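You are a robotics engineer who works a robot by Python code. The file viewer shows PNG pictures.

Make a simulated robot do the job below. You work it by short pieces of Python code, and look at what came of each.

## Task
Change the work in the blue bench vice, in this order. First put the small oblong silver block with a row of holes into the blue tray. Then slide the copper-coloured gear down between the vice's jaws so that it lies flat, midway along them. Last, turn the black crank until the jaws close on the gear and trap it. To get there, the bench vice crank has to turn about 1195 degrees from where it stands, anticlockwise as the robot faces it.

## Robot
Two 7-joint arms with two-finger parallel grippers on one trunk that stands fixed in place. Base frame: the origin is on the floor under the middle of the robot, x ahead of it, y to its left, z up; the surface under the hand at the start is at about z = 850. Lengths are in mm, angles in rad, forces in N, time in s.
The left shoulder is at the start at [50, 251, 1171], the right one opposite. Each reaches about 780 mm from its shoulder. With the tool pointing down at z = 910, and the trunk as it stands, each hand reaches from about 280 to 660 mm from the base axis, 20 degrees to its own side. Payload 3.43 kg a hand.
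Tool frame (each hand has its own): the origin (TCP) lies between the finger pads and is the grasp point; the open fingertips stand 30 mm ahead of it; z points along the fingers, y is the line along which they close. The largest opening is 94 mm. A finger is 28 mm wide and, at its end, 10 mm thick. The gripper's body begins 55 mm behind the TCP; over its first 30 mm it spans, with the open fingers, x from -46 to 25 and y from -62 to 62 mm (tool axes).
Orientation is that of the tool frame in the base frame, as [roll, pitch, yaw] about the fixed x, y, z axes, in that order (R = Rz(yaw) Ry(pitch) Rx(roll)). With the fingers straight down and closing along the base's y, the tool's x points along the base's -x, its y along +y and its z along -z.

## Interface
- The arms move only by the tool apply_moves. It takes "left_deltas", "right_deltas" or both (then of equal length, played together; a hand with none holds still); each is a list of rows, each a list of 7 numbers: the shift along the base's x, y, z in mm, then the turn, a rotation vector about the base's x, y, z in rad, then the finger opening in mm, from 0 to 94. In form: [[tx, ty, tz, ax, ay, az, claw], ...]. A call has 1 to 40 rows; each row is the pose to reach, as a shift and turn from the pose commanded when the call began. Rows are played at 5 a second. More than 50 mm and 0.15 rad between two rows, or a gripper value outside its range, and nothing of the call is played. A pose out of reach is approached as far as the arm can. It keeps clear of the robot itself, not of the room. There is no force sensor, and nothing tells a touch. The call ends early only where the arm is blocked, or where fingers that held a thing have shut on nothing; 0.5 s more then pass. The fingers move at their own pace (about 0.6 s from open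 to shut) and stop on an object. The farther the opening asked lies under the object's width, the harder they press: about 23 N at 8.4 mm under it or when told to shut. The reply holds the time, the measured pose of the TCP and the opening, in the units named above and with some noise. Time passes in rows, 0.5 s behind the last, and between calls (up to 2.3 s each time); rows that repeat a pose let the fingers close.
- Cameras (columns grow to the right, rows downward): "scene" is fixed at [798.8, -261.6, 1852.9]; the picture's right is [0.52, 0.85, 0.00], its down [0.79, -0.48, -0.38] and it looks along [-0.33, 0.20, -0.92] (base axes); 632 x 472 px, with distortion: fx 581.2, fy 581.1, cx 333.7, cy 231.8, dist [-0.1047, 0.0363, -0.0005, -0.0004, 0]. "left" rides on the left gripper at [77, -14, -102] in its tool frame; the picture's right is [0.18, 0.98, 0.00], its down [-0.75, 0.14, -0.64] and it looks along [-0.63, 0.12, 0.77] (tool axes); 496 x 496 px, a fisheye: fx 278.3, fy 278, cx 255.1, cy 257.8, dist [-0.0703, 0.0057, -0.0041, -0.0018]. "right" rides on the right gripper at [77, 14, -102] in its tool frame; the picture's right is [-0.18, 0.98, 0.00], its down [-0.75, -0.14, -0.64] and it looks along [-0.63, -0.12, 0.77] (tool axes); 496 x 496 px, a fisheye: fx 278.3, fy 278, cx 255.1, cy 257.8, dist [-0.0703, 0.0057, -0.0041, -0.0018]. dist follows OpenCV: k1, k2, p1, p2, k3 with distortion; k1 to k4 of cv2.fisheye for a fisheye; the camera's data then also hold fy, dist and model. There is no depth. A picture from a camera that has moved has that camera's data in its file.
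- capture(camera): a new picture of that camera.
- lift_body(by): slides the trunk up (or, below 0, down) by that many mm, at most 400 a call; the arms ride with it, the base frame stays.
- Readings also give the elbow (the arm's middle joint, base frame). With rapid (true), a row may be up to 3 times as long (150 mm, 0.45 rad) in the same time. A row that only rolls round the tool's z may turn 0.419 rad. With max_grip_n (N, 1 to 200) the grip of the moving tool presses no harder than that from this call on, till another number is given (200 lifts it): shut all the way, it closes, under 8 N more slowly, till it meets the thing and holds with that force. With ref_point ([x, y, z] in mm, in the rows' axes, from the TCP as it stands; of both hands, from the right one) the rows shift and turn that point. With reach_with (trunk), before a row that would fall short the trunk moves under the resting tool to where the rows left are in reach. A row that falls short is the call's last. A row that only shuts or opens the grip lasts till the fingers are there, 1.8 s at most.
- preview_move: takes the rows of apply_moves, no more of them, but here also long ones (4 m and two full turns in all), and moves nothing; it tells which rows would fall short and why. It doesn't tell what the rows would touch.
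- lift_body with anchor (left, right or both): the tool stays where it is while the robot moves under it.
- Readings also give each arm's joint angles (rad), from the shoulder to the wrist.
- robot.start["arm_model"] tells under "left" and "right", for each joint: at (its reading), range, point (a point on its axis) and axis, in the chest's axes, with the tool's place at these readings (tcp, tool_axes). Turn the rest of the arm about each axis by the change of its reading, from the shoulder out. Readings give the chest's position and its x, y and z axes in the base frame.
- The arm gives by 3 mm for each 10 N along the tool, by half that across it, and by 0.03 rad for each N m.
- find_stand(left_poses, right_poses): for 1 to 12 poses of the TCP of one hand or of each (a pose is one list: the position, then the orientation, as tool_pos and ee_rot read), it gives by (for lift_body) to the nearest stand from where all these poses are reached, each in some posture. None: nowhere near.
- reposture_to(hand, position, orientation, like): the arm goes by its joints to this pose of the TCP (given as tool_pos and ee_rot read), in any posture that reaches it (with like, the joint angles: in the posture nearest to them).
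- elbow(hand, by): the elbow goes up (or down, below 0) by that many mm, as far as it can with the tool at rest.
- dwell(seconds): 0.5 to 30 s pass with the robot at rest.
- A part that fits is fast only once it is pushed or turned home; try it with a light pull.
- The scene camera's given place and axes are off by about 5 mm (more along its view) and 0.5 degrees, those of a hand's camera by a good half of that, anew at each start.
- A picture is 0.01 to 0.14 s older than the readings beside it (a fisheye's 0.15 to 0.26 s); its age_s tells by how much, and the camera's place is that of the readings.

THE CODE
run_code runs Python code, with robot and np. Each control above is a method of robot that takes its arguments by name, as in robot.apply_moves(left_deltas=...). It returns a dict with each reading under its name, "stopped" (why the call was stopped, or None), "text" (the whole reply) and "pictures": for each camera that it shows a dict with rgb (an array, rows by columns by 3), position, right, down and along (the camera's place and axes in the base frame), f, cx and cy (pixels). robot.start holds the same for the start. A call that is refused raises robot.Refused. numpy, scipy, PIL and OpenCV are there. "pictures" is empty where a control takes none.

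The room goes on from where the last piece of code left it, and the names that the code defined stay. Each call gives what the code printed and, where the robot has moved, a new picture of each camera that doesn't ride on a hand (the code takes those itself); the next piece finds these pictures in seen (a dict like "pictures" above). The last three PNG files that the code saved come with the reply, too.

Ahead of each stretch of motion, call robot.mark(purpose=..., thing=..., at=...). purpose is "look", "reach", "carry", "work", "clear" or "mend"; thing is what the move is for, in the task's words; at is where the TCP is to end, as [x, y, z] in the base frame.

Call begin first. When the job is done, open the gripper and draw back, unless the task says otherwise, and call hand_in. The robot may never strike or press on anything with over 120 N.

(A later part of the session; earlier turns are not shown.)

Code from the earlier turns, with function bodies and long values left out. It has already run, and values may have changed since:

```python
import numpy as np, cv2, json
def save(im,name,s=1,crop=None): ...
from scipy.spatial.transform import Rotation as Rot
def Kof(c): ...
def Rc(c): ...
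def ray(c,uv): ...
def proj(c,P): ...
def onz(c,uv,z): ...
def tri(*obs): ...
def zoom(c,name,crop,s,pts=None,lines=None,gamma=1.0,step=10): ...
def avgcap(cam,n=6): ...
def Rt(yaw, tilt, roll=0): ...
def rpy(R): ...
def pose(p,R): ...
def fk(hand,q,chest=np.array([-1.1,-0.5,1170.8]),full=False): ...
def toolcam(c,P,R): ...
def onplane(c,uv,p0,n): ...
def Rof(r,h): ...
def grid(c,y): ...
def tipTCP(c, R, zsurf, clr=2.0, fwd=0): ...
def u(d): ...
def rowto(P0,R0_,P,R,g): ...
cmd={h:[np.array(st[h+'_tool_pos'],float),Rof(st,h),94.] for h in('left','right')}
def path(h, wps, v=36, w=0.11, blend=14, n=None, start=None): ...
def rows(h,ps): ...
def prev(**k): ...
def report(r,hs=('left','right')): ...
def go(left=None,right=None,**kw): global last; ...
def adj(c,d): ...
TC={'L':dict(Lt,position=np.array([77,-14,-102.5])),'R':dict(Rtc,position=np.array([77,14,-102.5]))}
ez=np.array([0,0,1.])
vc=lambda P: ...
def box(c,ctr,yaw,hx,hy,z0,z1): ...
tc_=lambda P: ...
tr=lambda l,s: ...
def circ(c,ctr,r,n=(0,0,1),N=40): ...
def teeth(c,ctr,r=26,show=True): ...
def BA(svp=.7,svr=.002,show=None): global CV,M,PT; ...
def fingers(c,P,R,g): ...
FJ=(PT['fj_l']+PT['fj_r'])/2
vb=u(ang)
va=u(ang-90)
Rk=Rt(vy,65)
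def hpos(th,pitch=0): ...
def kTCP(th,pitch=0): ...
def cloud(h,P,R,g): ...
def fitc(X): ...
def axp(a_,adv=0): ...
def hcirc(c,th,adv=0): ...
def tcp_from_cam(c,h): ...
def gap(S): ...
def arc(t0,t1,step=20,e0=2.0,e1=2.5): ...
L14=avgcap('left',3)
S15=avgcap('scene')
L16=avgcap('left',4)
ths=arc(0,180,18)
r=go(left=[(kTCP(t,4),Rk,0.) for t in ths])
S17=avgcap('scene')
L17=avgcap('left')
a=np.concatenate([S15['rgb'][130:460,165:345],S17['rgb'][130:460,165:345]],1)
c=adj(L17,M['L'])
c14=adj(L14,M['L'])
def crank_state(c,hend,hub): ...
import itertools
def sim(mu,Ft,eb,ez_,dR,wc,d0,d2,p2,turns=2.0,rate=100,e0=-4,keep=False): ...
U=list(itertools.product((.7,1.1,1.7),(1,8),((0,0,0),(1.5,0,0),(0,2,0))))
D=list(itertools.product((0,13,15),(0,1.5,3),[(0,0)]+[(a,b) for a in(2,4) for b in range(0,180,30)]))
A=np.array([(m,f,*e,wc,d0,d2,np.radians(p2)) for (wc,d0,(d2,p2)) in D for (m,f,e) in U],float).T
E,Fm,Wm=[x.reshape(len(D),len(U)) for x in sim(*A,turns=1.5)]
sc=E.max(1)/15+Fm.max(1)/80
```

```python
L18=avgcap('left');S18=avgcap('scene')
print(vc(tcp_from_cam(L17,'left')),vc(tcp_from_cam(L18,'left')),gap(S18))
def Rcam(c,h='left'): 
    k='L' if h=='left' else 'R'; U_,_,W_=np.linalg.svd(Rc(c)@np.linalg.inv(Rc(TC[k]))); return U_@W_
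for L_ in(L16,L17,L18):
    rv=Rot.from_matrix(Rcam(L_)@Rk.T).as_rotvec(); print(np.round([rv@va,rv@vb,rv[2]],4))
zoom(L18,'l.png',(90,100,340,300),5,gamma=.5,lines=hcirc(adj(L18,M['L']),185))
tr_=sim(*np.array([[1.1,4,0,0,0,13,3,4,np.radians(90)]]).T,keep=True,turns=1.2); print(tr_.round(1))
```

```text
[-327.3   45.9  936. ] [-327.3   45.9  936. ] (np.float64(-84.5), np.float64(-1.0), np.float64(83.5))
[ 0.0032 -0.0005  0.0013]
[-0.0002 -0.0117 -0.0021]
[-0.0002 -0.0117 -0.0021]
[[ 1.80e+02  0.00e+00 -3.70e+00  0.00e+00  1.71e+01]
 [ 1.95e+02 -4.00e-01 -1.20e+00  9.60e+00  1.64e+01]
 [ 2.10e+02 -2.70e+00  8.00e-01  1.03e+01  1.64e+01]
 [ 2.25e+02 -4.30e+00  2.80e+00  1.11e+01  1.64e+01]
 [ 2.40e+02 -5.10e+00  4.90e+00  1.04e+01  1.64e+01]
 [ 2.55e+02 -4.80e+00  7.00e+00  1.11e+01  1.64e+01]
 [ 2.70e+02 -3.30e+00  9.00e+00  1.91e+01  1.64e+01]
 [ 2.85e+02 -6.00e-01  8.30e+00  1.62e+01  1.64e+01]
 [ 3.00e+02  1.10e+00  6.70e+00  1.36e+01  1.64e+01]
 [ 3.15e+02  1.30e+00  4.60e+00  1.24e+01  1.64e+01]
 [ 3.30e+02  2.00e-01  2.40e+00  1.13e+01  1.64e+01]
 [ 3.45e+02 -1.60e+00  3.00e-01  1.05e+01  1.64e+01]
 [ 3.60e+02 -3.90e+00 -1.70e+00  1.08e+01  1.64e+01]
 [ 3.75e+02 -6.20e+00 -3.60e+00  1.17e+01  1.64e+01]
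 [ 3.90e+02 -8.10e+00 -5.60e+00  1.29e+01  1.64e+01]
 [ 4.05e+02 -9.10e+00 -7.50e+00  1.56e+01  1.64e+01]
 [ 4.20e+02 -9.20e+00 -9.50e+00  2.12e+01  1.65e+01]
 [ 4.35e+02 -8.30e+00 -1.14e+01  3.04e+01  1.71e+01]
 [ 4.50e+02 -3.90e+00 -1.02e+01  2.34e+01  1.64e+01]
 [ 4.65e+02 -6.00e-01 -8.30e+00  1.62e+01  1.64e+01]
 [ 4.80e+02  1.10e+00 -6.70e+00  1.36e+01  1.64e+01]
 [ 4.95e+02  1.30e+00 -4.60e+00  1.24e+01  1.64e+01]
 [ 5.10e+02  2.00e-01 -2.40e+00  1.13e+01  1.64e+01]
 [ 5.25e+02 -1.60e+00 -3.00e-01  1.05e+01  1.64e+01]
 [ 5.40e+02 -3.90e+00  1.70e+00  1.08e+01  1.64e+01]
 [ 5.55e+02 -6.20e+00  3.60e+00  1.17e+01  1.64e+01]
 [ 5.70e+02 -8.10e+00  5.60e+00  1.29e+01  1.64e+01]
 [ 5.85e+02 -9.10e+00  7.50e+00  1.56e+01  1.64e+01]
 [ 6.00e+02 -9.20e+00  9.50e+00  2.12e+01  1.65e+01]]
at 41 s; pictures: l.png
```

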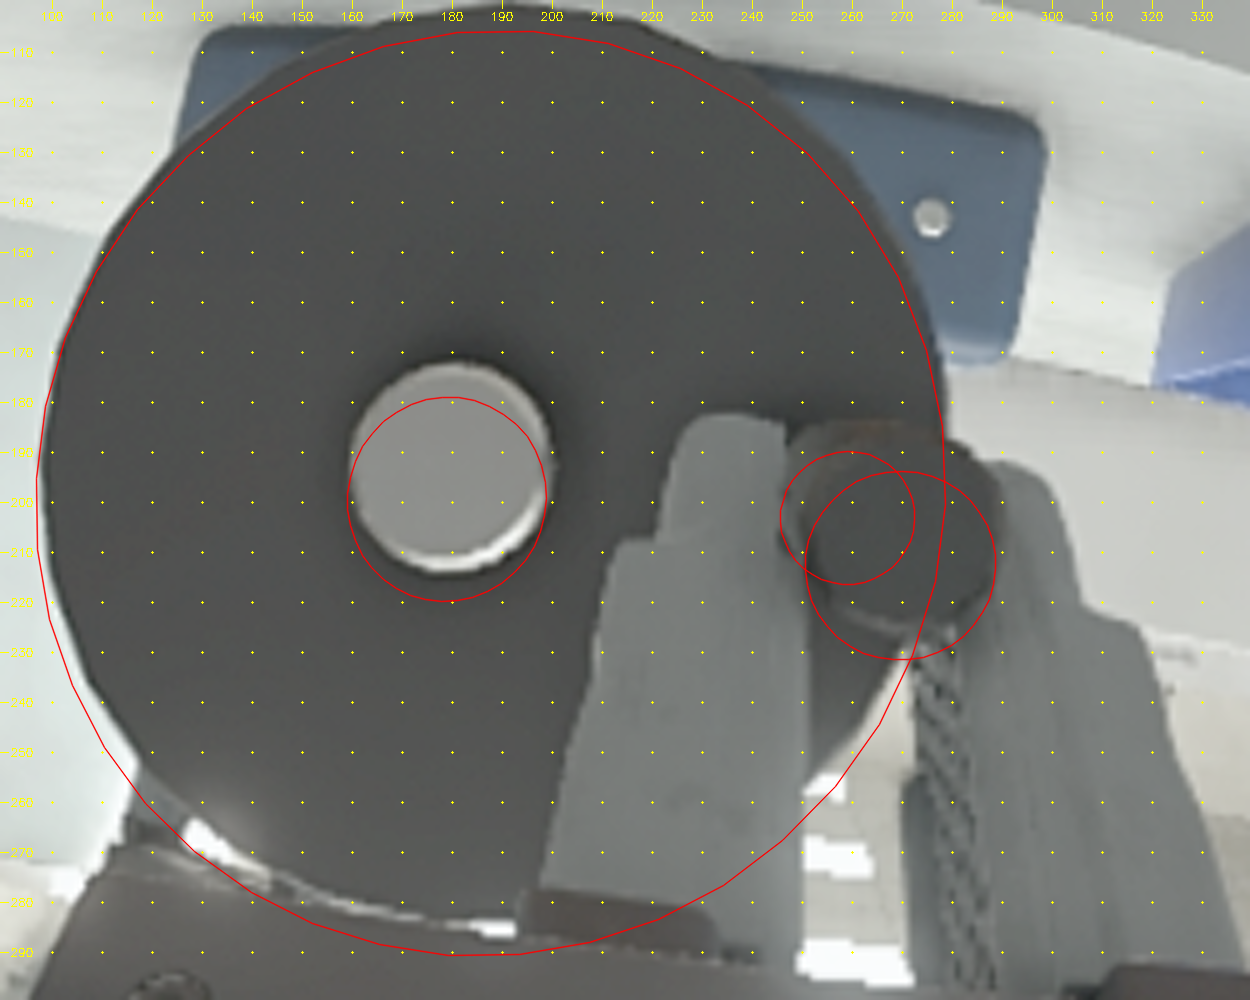

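```python
for i in range(6):
    c_=robot.capture(camera='left')['pictures']['left']; g=c_['rgb'][160:225,150:205].mean(2); m=g>45; ys,xs=np.nonzero(m); print(c_['age_s'],(xs.mean()+150).round(2),(ys.mean()+160).round(2),c_['position'])
def sim2(mu,Ft,eb,ez_,dR,wc,H,turns=1.5,rate=100,e0=-4,keep=False):
    Rr_=46+dR; r_=8.6;k=6.;kc=25.;cc=.1;dt=.00125
    th=np.full_like(mu,np.pi); bh=Rr_+0*mu; zh=0*mu-e0; w=0*mu+2*r_; fR=0*mu;fL=0*mu
    emax=-99+0*mu;emin=99+0*mu;Fm=0*mu;wm=0*mu;tr_=[];pb=None
    for i in range(int(turns*360/rate/dt)):
        tc=np.pi+np.radians(rate)*i*dt; rc=46+H@np.array([1,np.cos(2*tc),np.sin(2*tc),np.cos(4*tc),np.sin(4*tc)])
        cb=-rc*np.cos(tc)+eb;cz=rc*np.sin(tc)+ez_
        if pb is None: pb,pz=cb,cz
        s_,c_=np.sin(th),np.cos(th);Hb=-Rr_*c_;Hz=Rr_*s_
        NR=kc*np.maximum(0,bh-w/2-Hb+r_);NL=kc*np.maximum(0,Hb+r_-bh-w/2)
        fR=np.clip(fR,-mu*NR,mu*NR);fL=np.clip(fL,-mu*NL,mu*NL)
        Fb=NR-NL;Fz=fR+fL;T=Fb*s_+Fz*c_+(fR-fL)*r_/Rr_
        dth=np.sign(T)*np.maximum(0,np.abs(T)-Ft)/.06/Rr_*dt
        db=(k*(cb-bh)-Fb)/cc*dt+cb-pb;dz=(k*(cz-zh)-Fz)/cc*dt+cz-pz;pb,pz=cb,cz
        w=w+((NR+NL)/2-np.minimum(23,2.74*(w-wc)))/cc*dt
        v=Rr_*c_*dth-dz; fR=fR-kc*(v+r_*dth);fL=fL-kc*(v-r_*dth)
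        th=th+dth;bh=bh+db;zh=zh+dz
        e=Hz-zh;emax=np.maximum(emax,e);emin=np.minimum(emin,e);Fm=np.maximum(Fm,np.hypot(Fb,Fz));wm=np.maximum(wm,w)
        if keep and i%120==0: tr_.append((np.degrees(tc),np.degrees(th-tc)[0],e[0],np.hypot(Fb,Fz)[0],w[0]))
    return (np.array(tr_) if keep else (np.maximum(emax,-emin),Fm,wm))
import time
U=np.array([(m,f,*e) for m,f,e in itertools.product((.7,1.5),(1,10),((0,0,1),(0,0,-1),(1.5,0,0),(0,2,0)))],float)
rng=np.random.default_rng(0); mean=np.array([11,3,-4,-1,0,0.]); sd=np.array([2,1,1.5,1.5,.6,.6]); t0=time.time()
for it in range(9):
    D=mean+sd*rng.standard_normal((100,6)); D[0]=mean
    A=np.tile(U,(len(D),1)); DD=np.repeat(D,len(U),0)
    E,Fm,Wm=[x.reshape(len(D),len(U)) for x in sim2(*A.T,DD[:,0],DD[:,1:])]
    sc=E.max(1)/12+Fm.max(1)/70; o=np.argsort(sc)
    print(it,D[o[0]].round(1),E[o[0]].max().round(1),E[o[0]].mean().round(1),Fm[o[0]].max().round(),Fm[o[0]].mean().round(),round(time.time()-t0))
    mean=D[o[:12]].mean(0); sd=D[o[:12]].std(0)*1.1+.05
print(mean.round(2))
```

```text
0.231 179.78 193.19 [331.   -3.2 908.1]
0.231 179.8 193.18 [331.   -3.2 908.1]
0.231 179.81 193.18 [331.   -3.2 908.1]
0.231 179.83 193.19 [331.   -3.2 908.1]
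0.231 179.78 193.22 [331.   -3.2 908.1]
0.231 179.8 193.21 [331.   -3.2 908.1]
0 [ 9.7  3.7 -5.8 -3.2  0.4  0.5] 14.8 13.2 30.0 23.0 1
1 [11.7  4.1 -6.3 -1.6 -0.4  0.5] 14.8 13.0 29.0 23.0 1
2 [12.4  3.3 -5.  -2.7 -0.6 -0.7] 13.2 11.3 34.0 26.0 2
3 [11.7  3.4 -5.1 -3.1 -0.2 -0.6] 13.7 11.6 33.0 26.0 2
4 [10.7  3.4 -4.6 -2.5 -0.8 -0.7] 13.0 11.1 37.0 28.0 3
5 [12.   3.7 -5.2 -2.7 -0.6 -0.3] 14.0 11.9 31.0 25.0 4
6 [12.   3.4 -4.2 -2.8 -0.8 -0.4] 13.2 11.3 35.0 27.0 4
7 [12.6  3.5 -4.  -2.7 -0.7 -0.2] 13.2 11.3 34.0 26.0 5
8 [12.5  3.1 -4.3 -2.9 -0.8 -0.6] 13.0 11.1 35.0 27.0 5
[12.32  3.36 -4.39 -2.85 -0.62 -0.36]
at 41 s; pictures: none, as the robot has not moved
```

```python
Ck=FJ+va*(-346.5)-1.0*vb; Ck[2]=924.3+6.8
Hh=np.array([3.2,-4.2,-2.7,-.6,-.35])
def oval(t,H=Hh):
    a=np.radians(t); rc=46+H@np.array([1,np.cos(2*a),np.sin(2*a),np.cos(4*a),np.sin(4*a)])
    return Ck+rc*(-np.cos(a)*vb+np.sin(a)*ez)
Pn=oval(190,np.zeros(5)); Pc=cmd['left'][0]; print(vc(Pc),vc(Pn))
robot.mark(purpose='mend',thing='black crank',at=[float(x) for x in Pn])
r=go(left=[(Pc,Rk,27.)]+[(Pc+f*(Pn-Pc),Rk,27.) for f in(.25,.65,.93,1)])
S19=avgcap('scene');L19=avgcap('left')
print(vc(np.array(r['left_tool_pos'])),vc(tcp_from_cam(L19,'left')),gap(S19))
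RAD=46
zoom(L19,'l.png',(90,120,340,320),5,gamma=.5,lines=hcirc(adj(L19,M['L']),190))
zoom(S19,'s.png',(235,150,355,270),8,gamma=.7)
```

```text
[-328.    46.6  931.4] [-346.5   44.3  923.1]
t 42.7 stopped None chest [-1.3, -0.3, 1051.5]
left [415.4, -68.5, 924.1] err [0.7 0.8 1. ] [-0.005  0.002 -0.006] grip 26.6 q [1.524, 0.36, -1.703, 2.133, 0.332, -1.007, 1.415] elbow [334.4, 341.1, 1036.2]
[-346.5   45.4  924.1] [-345.5   45.4  924.4] (np.float64(-84.5), np.float64(-1.0), np.float64(83.5))
at 43 s; pictures: scene, l.png, s.png
```

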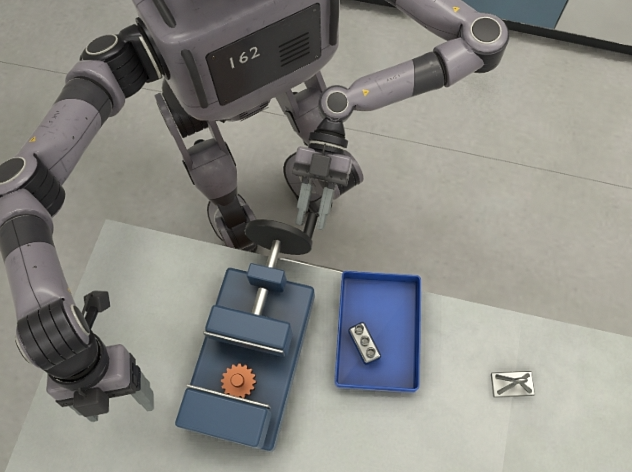

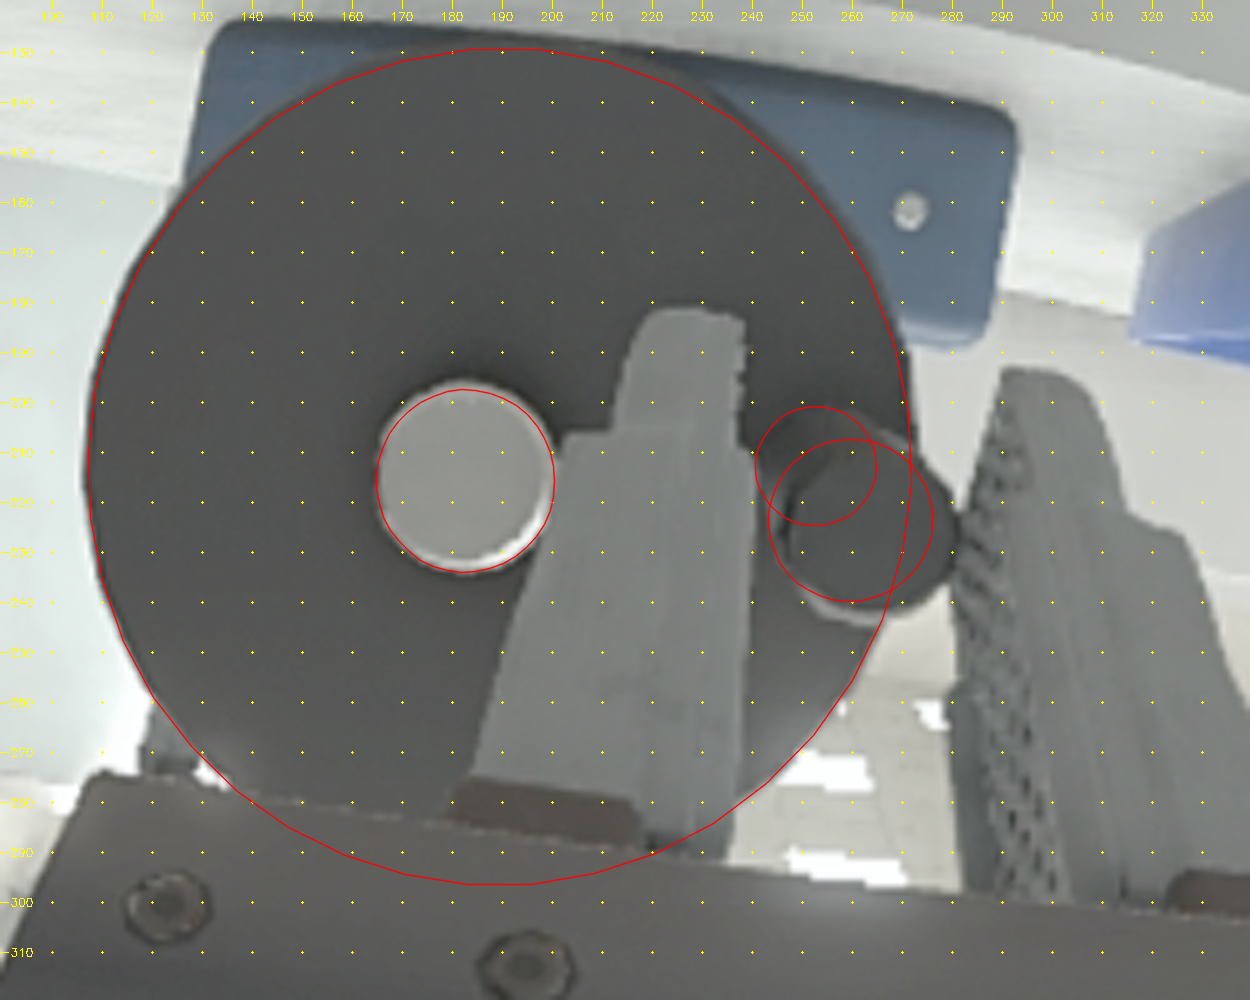

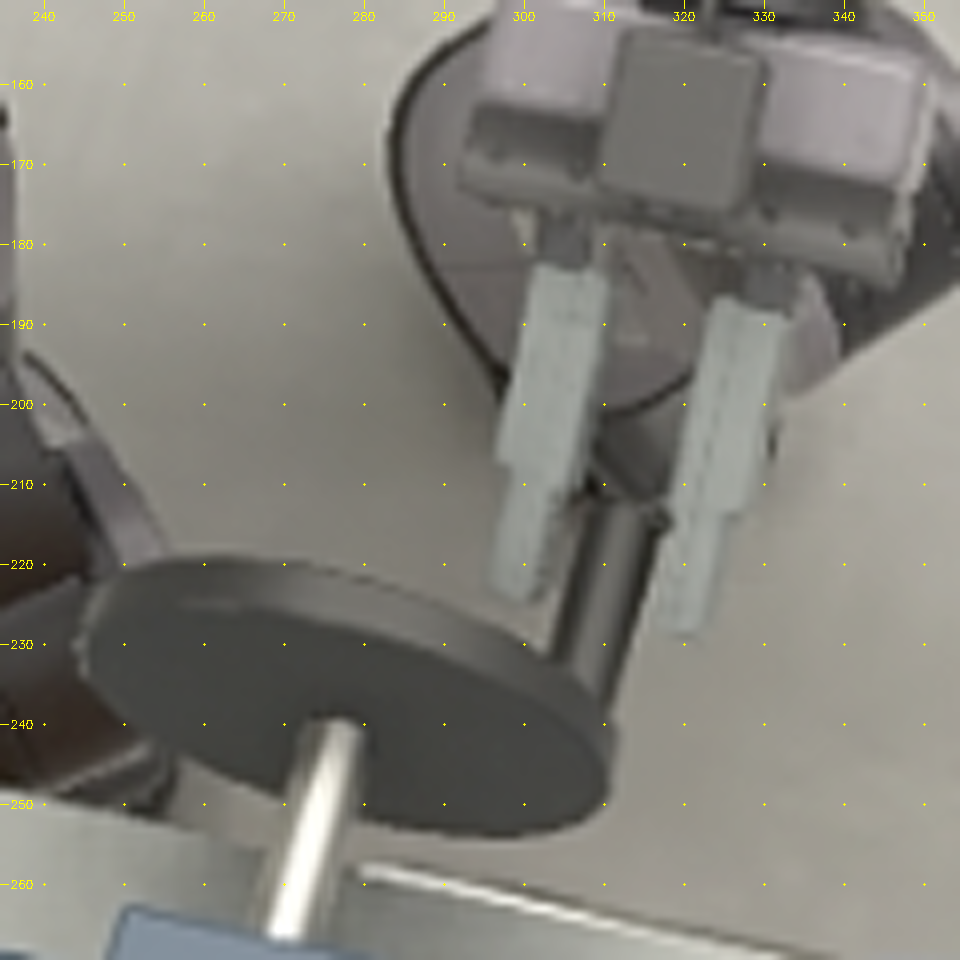

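```python
print(crank_state(adj(L19,M['L']),(263.7,225.8),(182.3,214.7)))
Hh=np.array([3.6,-4.0,-2.6,-.6,-.35]); Ck=Ck+0.2*vb
GR=12.
ths=arc(190,450,18); print(ths.round())
robot.mark(purpose='work',thing='black crank',at=[float(x) for x in oval(1195)])
r=go(left=[(Pn,Rk,GR)]+[(oval(t,Hh),Rk,GR) for t in ths])
S20=avgcap('scene');L20=avgcap('left')
def dev(r):
    rv=Rot.from_matrix(Rof(r,'left')@Rk.T).as_rotvec(); e=np.array(r['left_tool_pos'])-cmd['left'][0]
    print('dev a,b,z',np.round([e@va,e@vb,e[2]],1),'rot',np.round([rv@va,rv@vb,rv[2]],3))
dev(r);print(gap(S20),L20['age_s'])
zoom(L20,'l.png',(150,60,380,300),4,gamma=.5)
zoom(S20,'s.png',(225,130,345,270),7,gamma=.7)
```

```text
(array([-339. ,   46.8,  917.5]), array([-2.945e+02, -7.000e-01,  9.241e+02]), np.float64(48.0), np.float64(-172.1))
[196. 211. 228. 245. 262. 279. 296. 313. 331. 348. 365. 382. 399. 416.
 434. 445. 450.]
t 47.1 stopped None chest [-0.2, -1.3, 1049.7]
left [377.9, -105.4, 987.7] err [-5.  -4.1  3.6] [-0.01   0.01  -0.012] grip 17.8 q [1.58, 0.211, -1.513, 2.154, 0.527, -1.208, 1.354] elbow [346.3, 294.2, 1052.2]
dev a,b,z [-0.6 -6.5  3.6] rot [-0.014  0.    -0.012]
(np.float64(-76.0), np.float64(-1.0), np.float64(75.0)) 0.237
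at 47 s; pictures: scene, l.png, s.png
```

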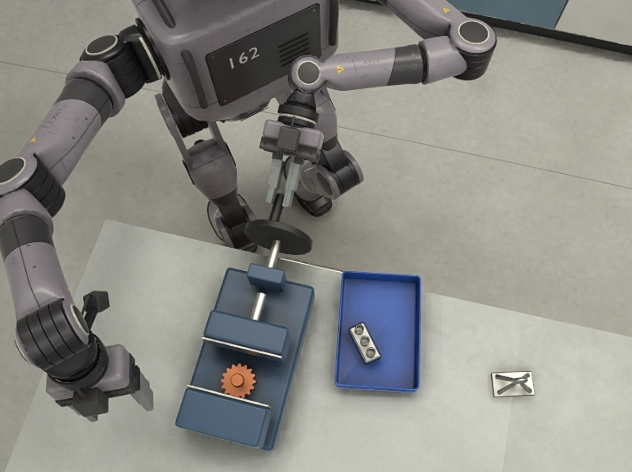

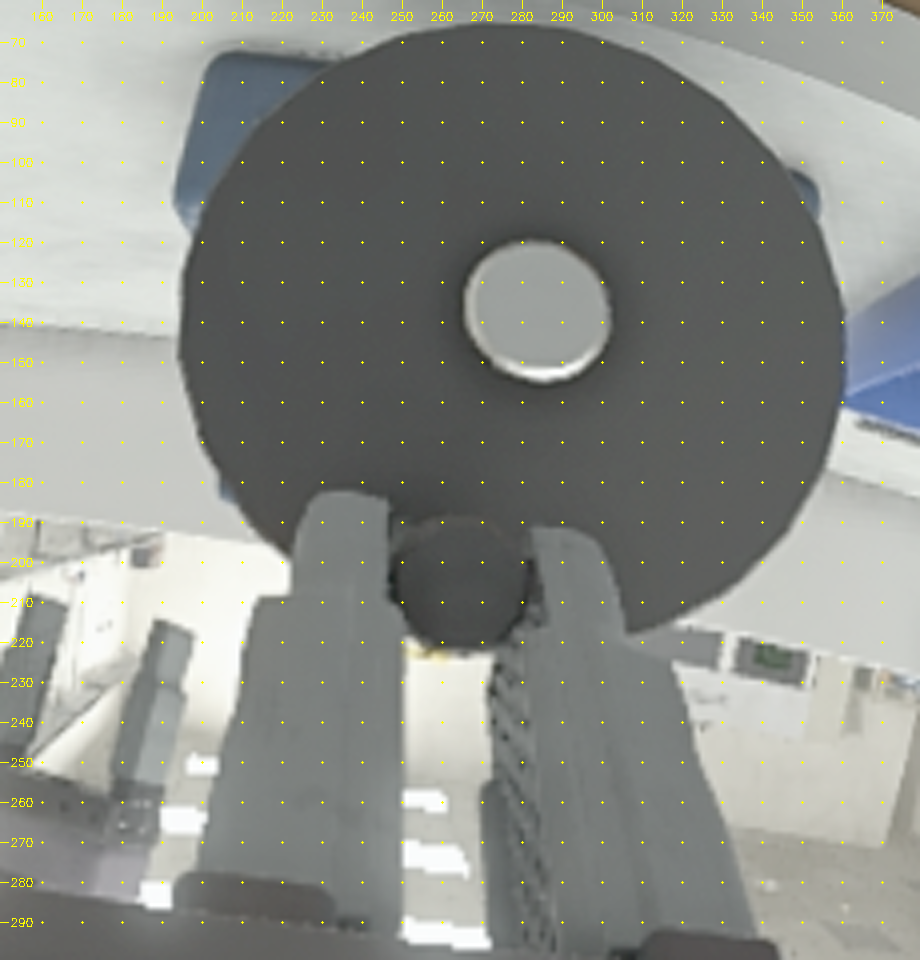

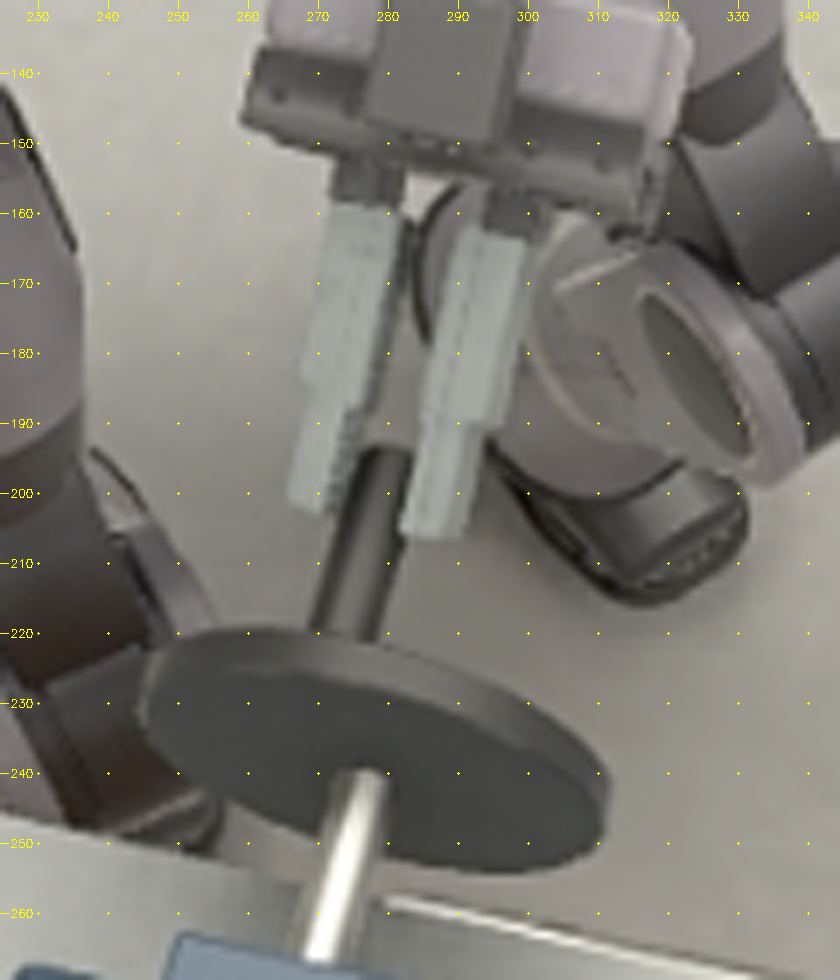

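```python
Hh=np.array([3.9,-4.3,-2.8,-.6,-.35])
ths=arc(450,1098,17.1); print(len(ths),ths.round())
r=go(left=[(oval(t,Hh),Rk,GR) for t in ths])
S21=avgcap('scene');L21=avgcap('left');R21=avgcap('right')
dev(r);print(gap(S21),L21['age_s'])
zoom(L21,'l.png',(170,80,420,320),4,gamma=.5)
zoom(S21,'s.png',(180,320,300,430),9,gamma=.7)
zoom(R21,'r.png',(320,10,490,180),7,gamma=.6)
```

```text
40 [ 456.  470.  487.  504.  521.  538.  555.  572.  589.  606.  623.  640.
  657.  674.  691.  708.  725.  742.  759.  776.  793.  810.  827.  844.
  861.  878.  895.  912.  929.  946.  963.  980.  997. 1014. 1031. 1048.
 1065. 1082. 1093. 1098.]
t 55.3 stopped None chest [-1.1, 0.8, 1051.9]
left [351.8, -133.2, 944.9] err [-1.4 -2.1  0.1] [ 0.002  0.009 -0.004] grip 17.3 q [1.319, 0.072, -1.494, 2.128, 0.321, -1.358, 1.267] elbow [336.0, 250.5, 978.8]
dev a,b,z [ 0.5 -2.5  0.1] rot [-0.005  0.007 -0.004]
(np.float64(-54.25), np.float64(-1.0), np.float64(53.25)) 0.23
at 55 s; pictures: scene, l.png, s.png, r.png
```

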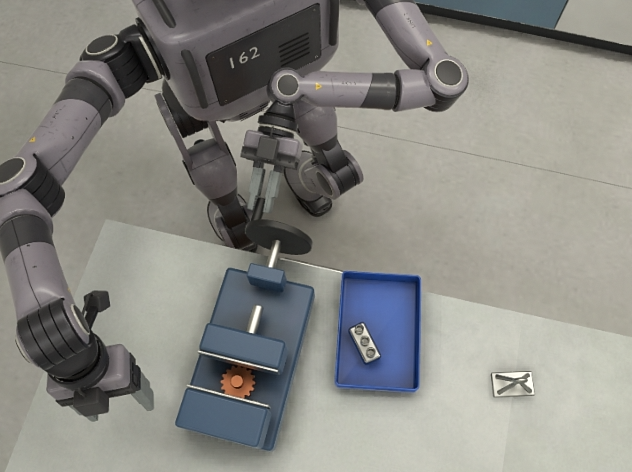

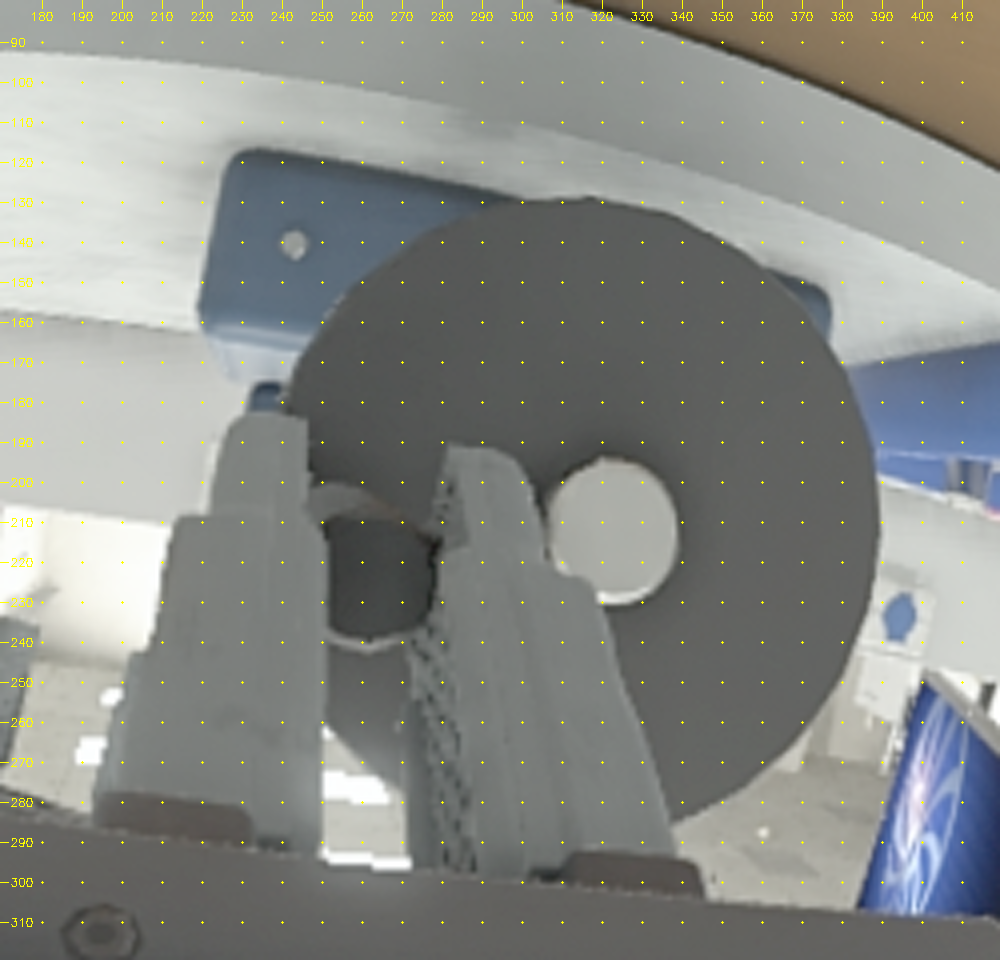

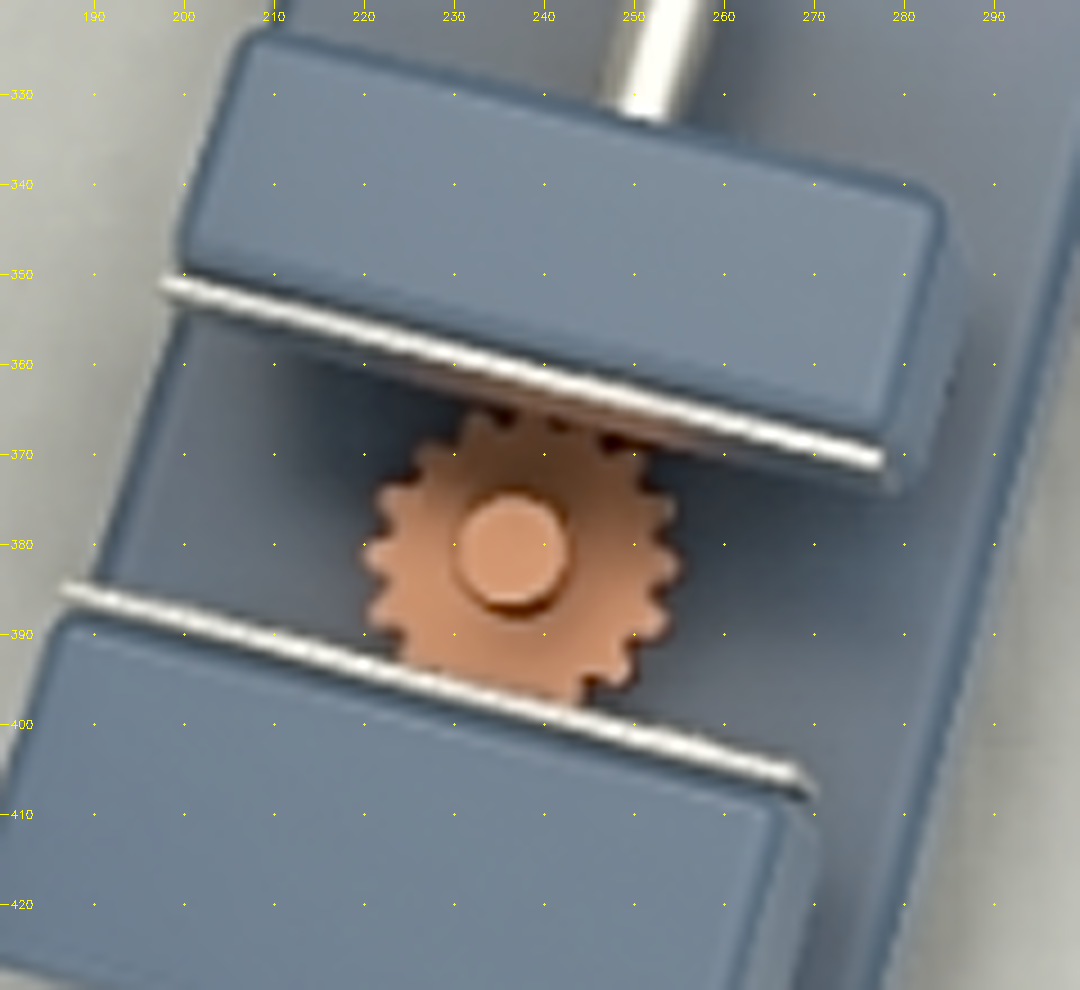

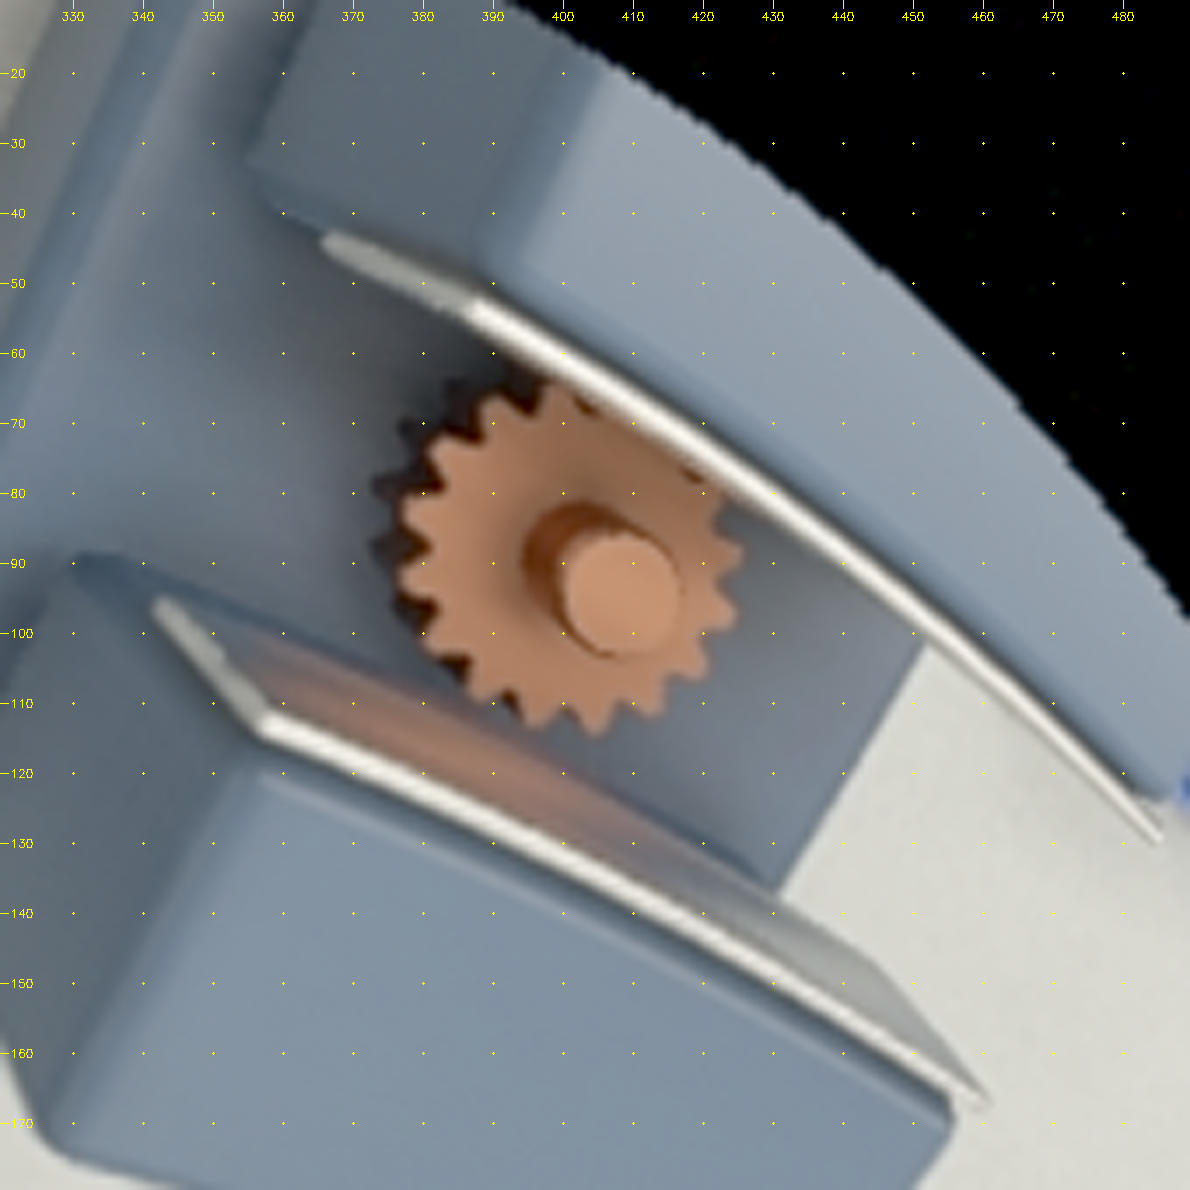

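```python
ths=arc(1098,1198,11); print(len(ths),ths.round())
r=go(left=[(oval(t,Hh),Rk,GR) for t in ths])
S22=avgcap('scene');L22=avgcap('left');R22=avgcap('right')
dev(r);print(gap(S22),L22['age_s'])
zoom(L22,'l.png',(120,50,370,290),4,gamma=.5)
zoom(S22,'s.png',(180,320,300,430),9,gamma=.7)
zoom(R22,'r.png',(320,10,490,180),7,gamma=.6)
```

```text
12 [1101. 1110. 1120. 1129. 1139. 1149. 1159. 1169. 1179. 1189. 1195. 1198.]
t 58.2 stopped None chest [-0.5, -0.6, 1051.4]
left [396.9, -85.7, 984.9] err [-4.  -2.6  5.7] [-0.013  0.005 -0.007] grip 17.7 q [1.379, 0.272, -1.363, 2.155, 0.497, -1.227, 1.14] elbow [338.0, 308.5, 1001.7]
dev a,b,z [-1.  -4.7  5.7] rot [-0.012 -0.006 -0.007]
(np.float64(-51.0), np.float64(-1.0), np.float64(50.0)) 0.217
at 58 s; pictures: scene, l.png, s.png, r.png
```

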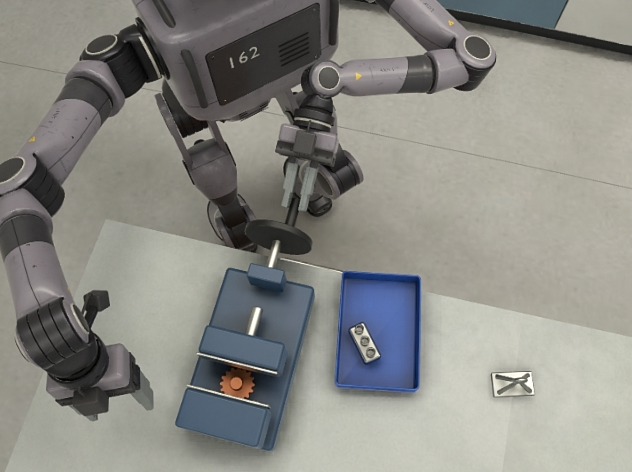

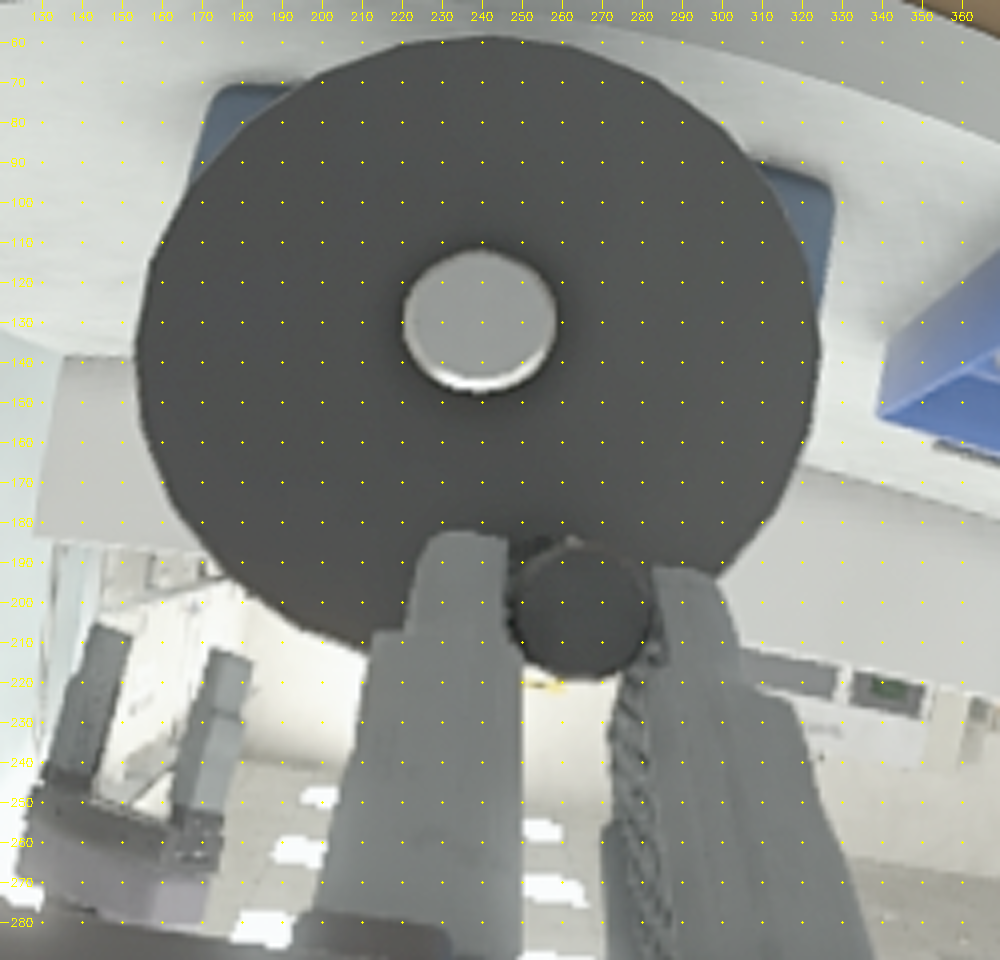

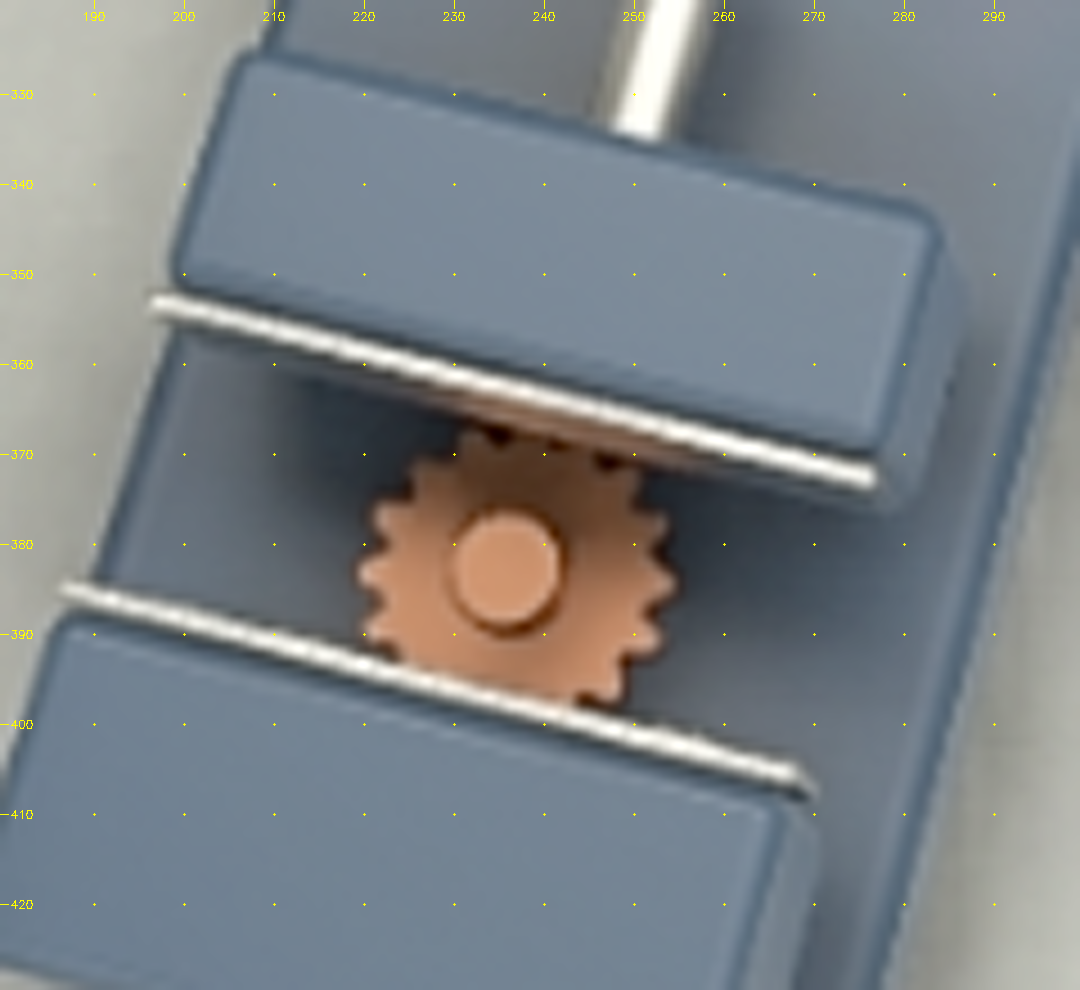

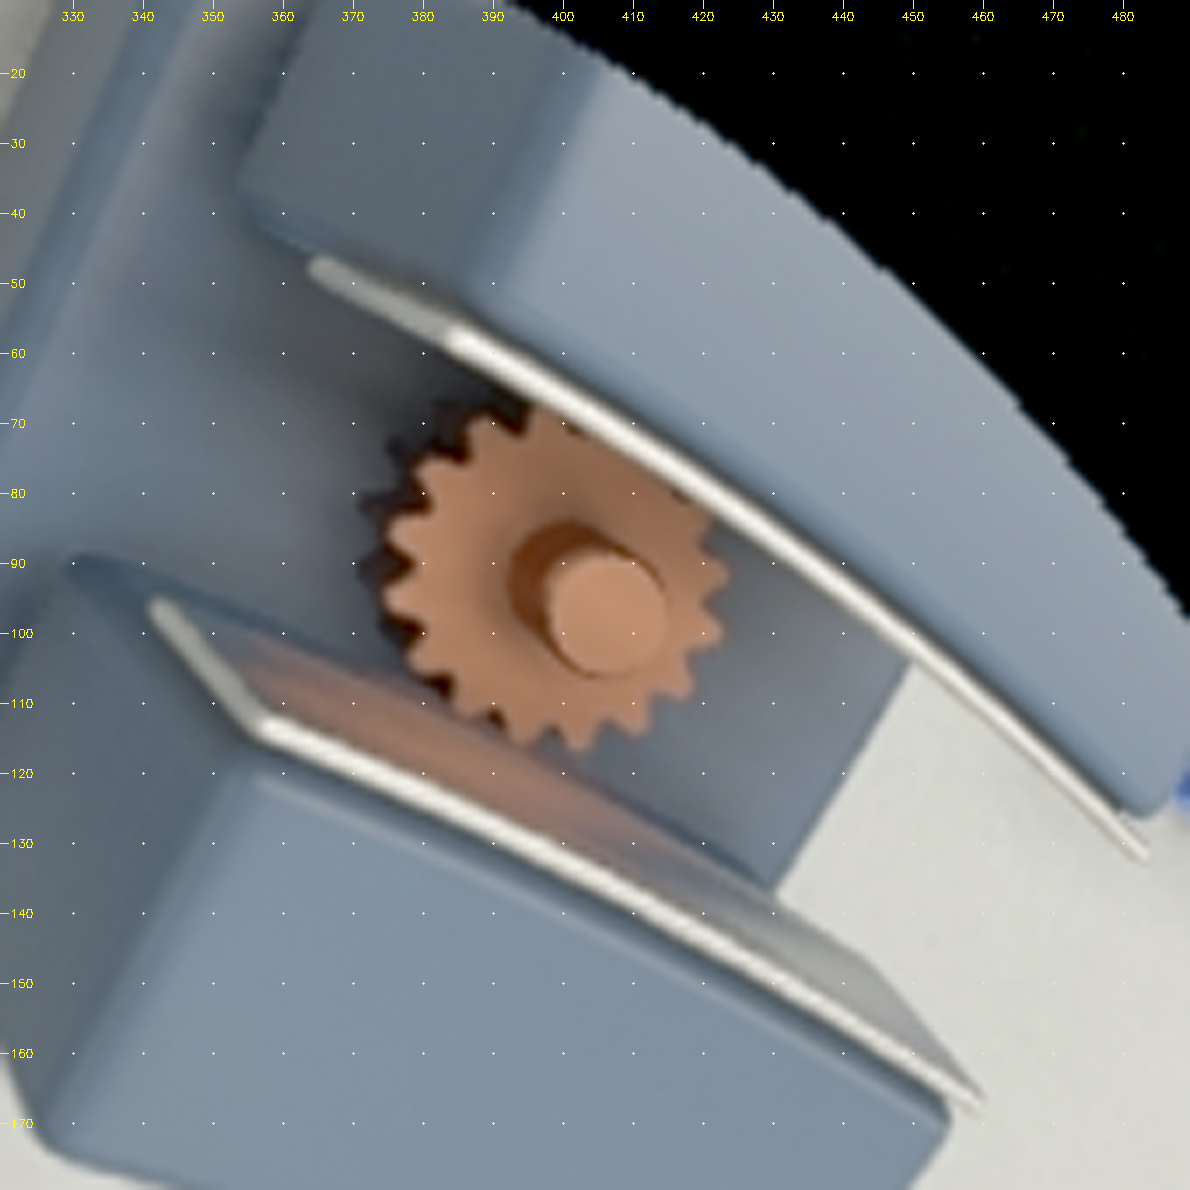

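```python
def ang_from_hand(r):
    b=vc(np.array(r['left_tool_pos']))[1]+0.5; return 1080+90+np.degrees(np.arcsin(np.clip(b/47,-1,1)))
print('before',ang_from_hand(last).round(1),crank_state(adj(L22,M['L']),(264.5,202),(239.3,129)))
r=go(left=[(oval(t,Hh),Rk,GR) for t in (1201,1204,1206,1207)])
S23=avgcap('scene',10);L23=avgcap('left');R23=avgcap('right',10)
dev(r);print(gap(S23),L23['age_s'],ang_from_hand(r).round(1))
zoom(L23,'l.png',(120,50,370,290),4,gamma=.5)
zoom(R23,'r.png',(320,10,490,180),7,gamma=.6)
def shift(A,B,box):
    x0,y0,x1,y1=box; f=lambda c:c['rgb'][y0:y1,x0:x1].astype(np.float32).mean(2)
    W=np.eye(2,3,dtype=np.float32); _,W=cv2.findTransformECC(f(A),f(B),W,cv2.MOTION_TRANSLATION,(3,200,1e-6),None,3); return W[:,2].round(2)
for A_,B_ in((S21,S22),(S22,S23)): print('gear',shift(A_,B_,(226,373,246,392)),'jaw',shift(A_,B_,(262,335,292,380)),'fixed',shift(A_,B_,(172,405,272,452)))
```

```text
before 1196.0 (array([-339. ,   19.8,  967.8]), array([-2.945e+02,  2.000e-01,  9.250e+02]), np.float64(47.1), np.float64(114.6))
t 59.2 stopped None chest [-0.8, -0.7, 1051.4]
left [401.1, -82.0, 981.5] err [-4.7 -3.8  7.2] [-0.017  0.    -0.012] grip 18.0 q [1.368, 0.293, -1.365, 2.157, 0.492, -1.203, 1.129] elbow [336.9, 319.0, 996.0]
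dev a,b,z [-0.6 -6.1  7.2] rot [-0.012 -0.012 -0.012]
(np.float64(-50.75), np.float64(-1.0), np.float64(49.75)) 0.218 1203.9
gear [-0.73  2.  ] jaw [-0.58  2.22] fixed [ 0.01 -0.  ]
gear [0.08 0.08] jaw [-0.02  0.1 ] fixed [ 0. -0.]
at 59 s; pictures: scene, l.png, r.png
```

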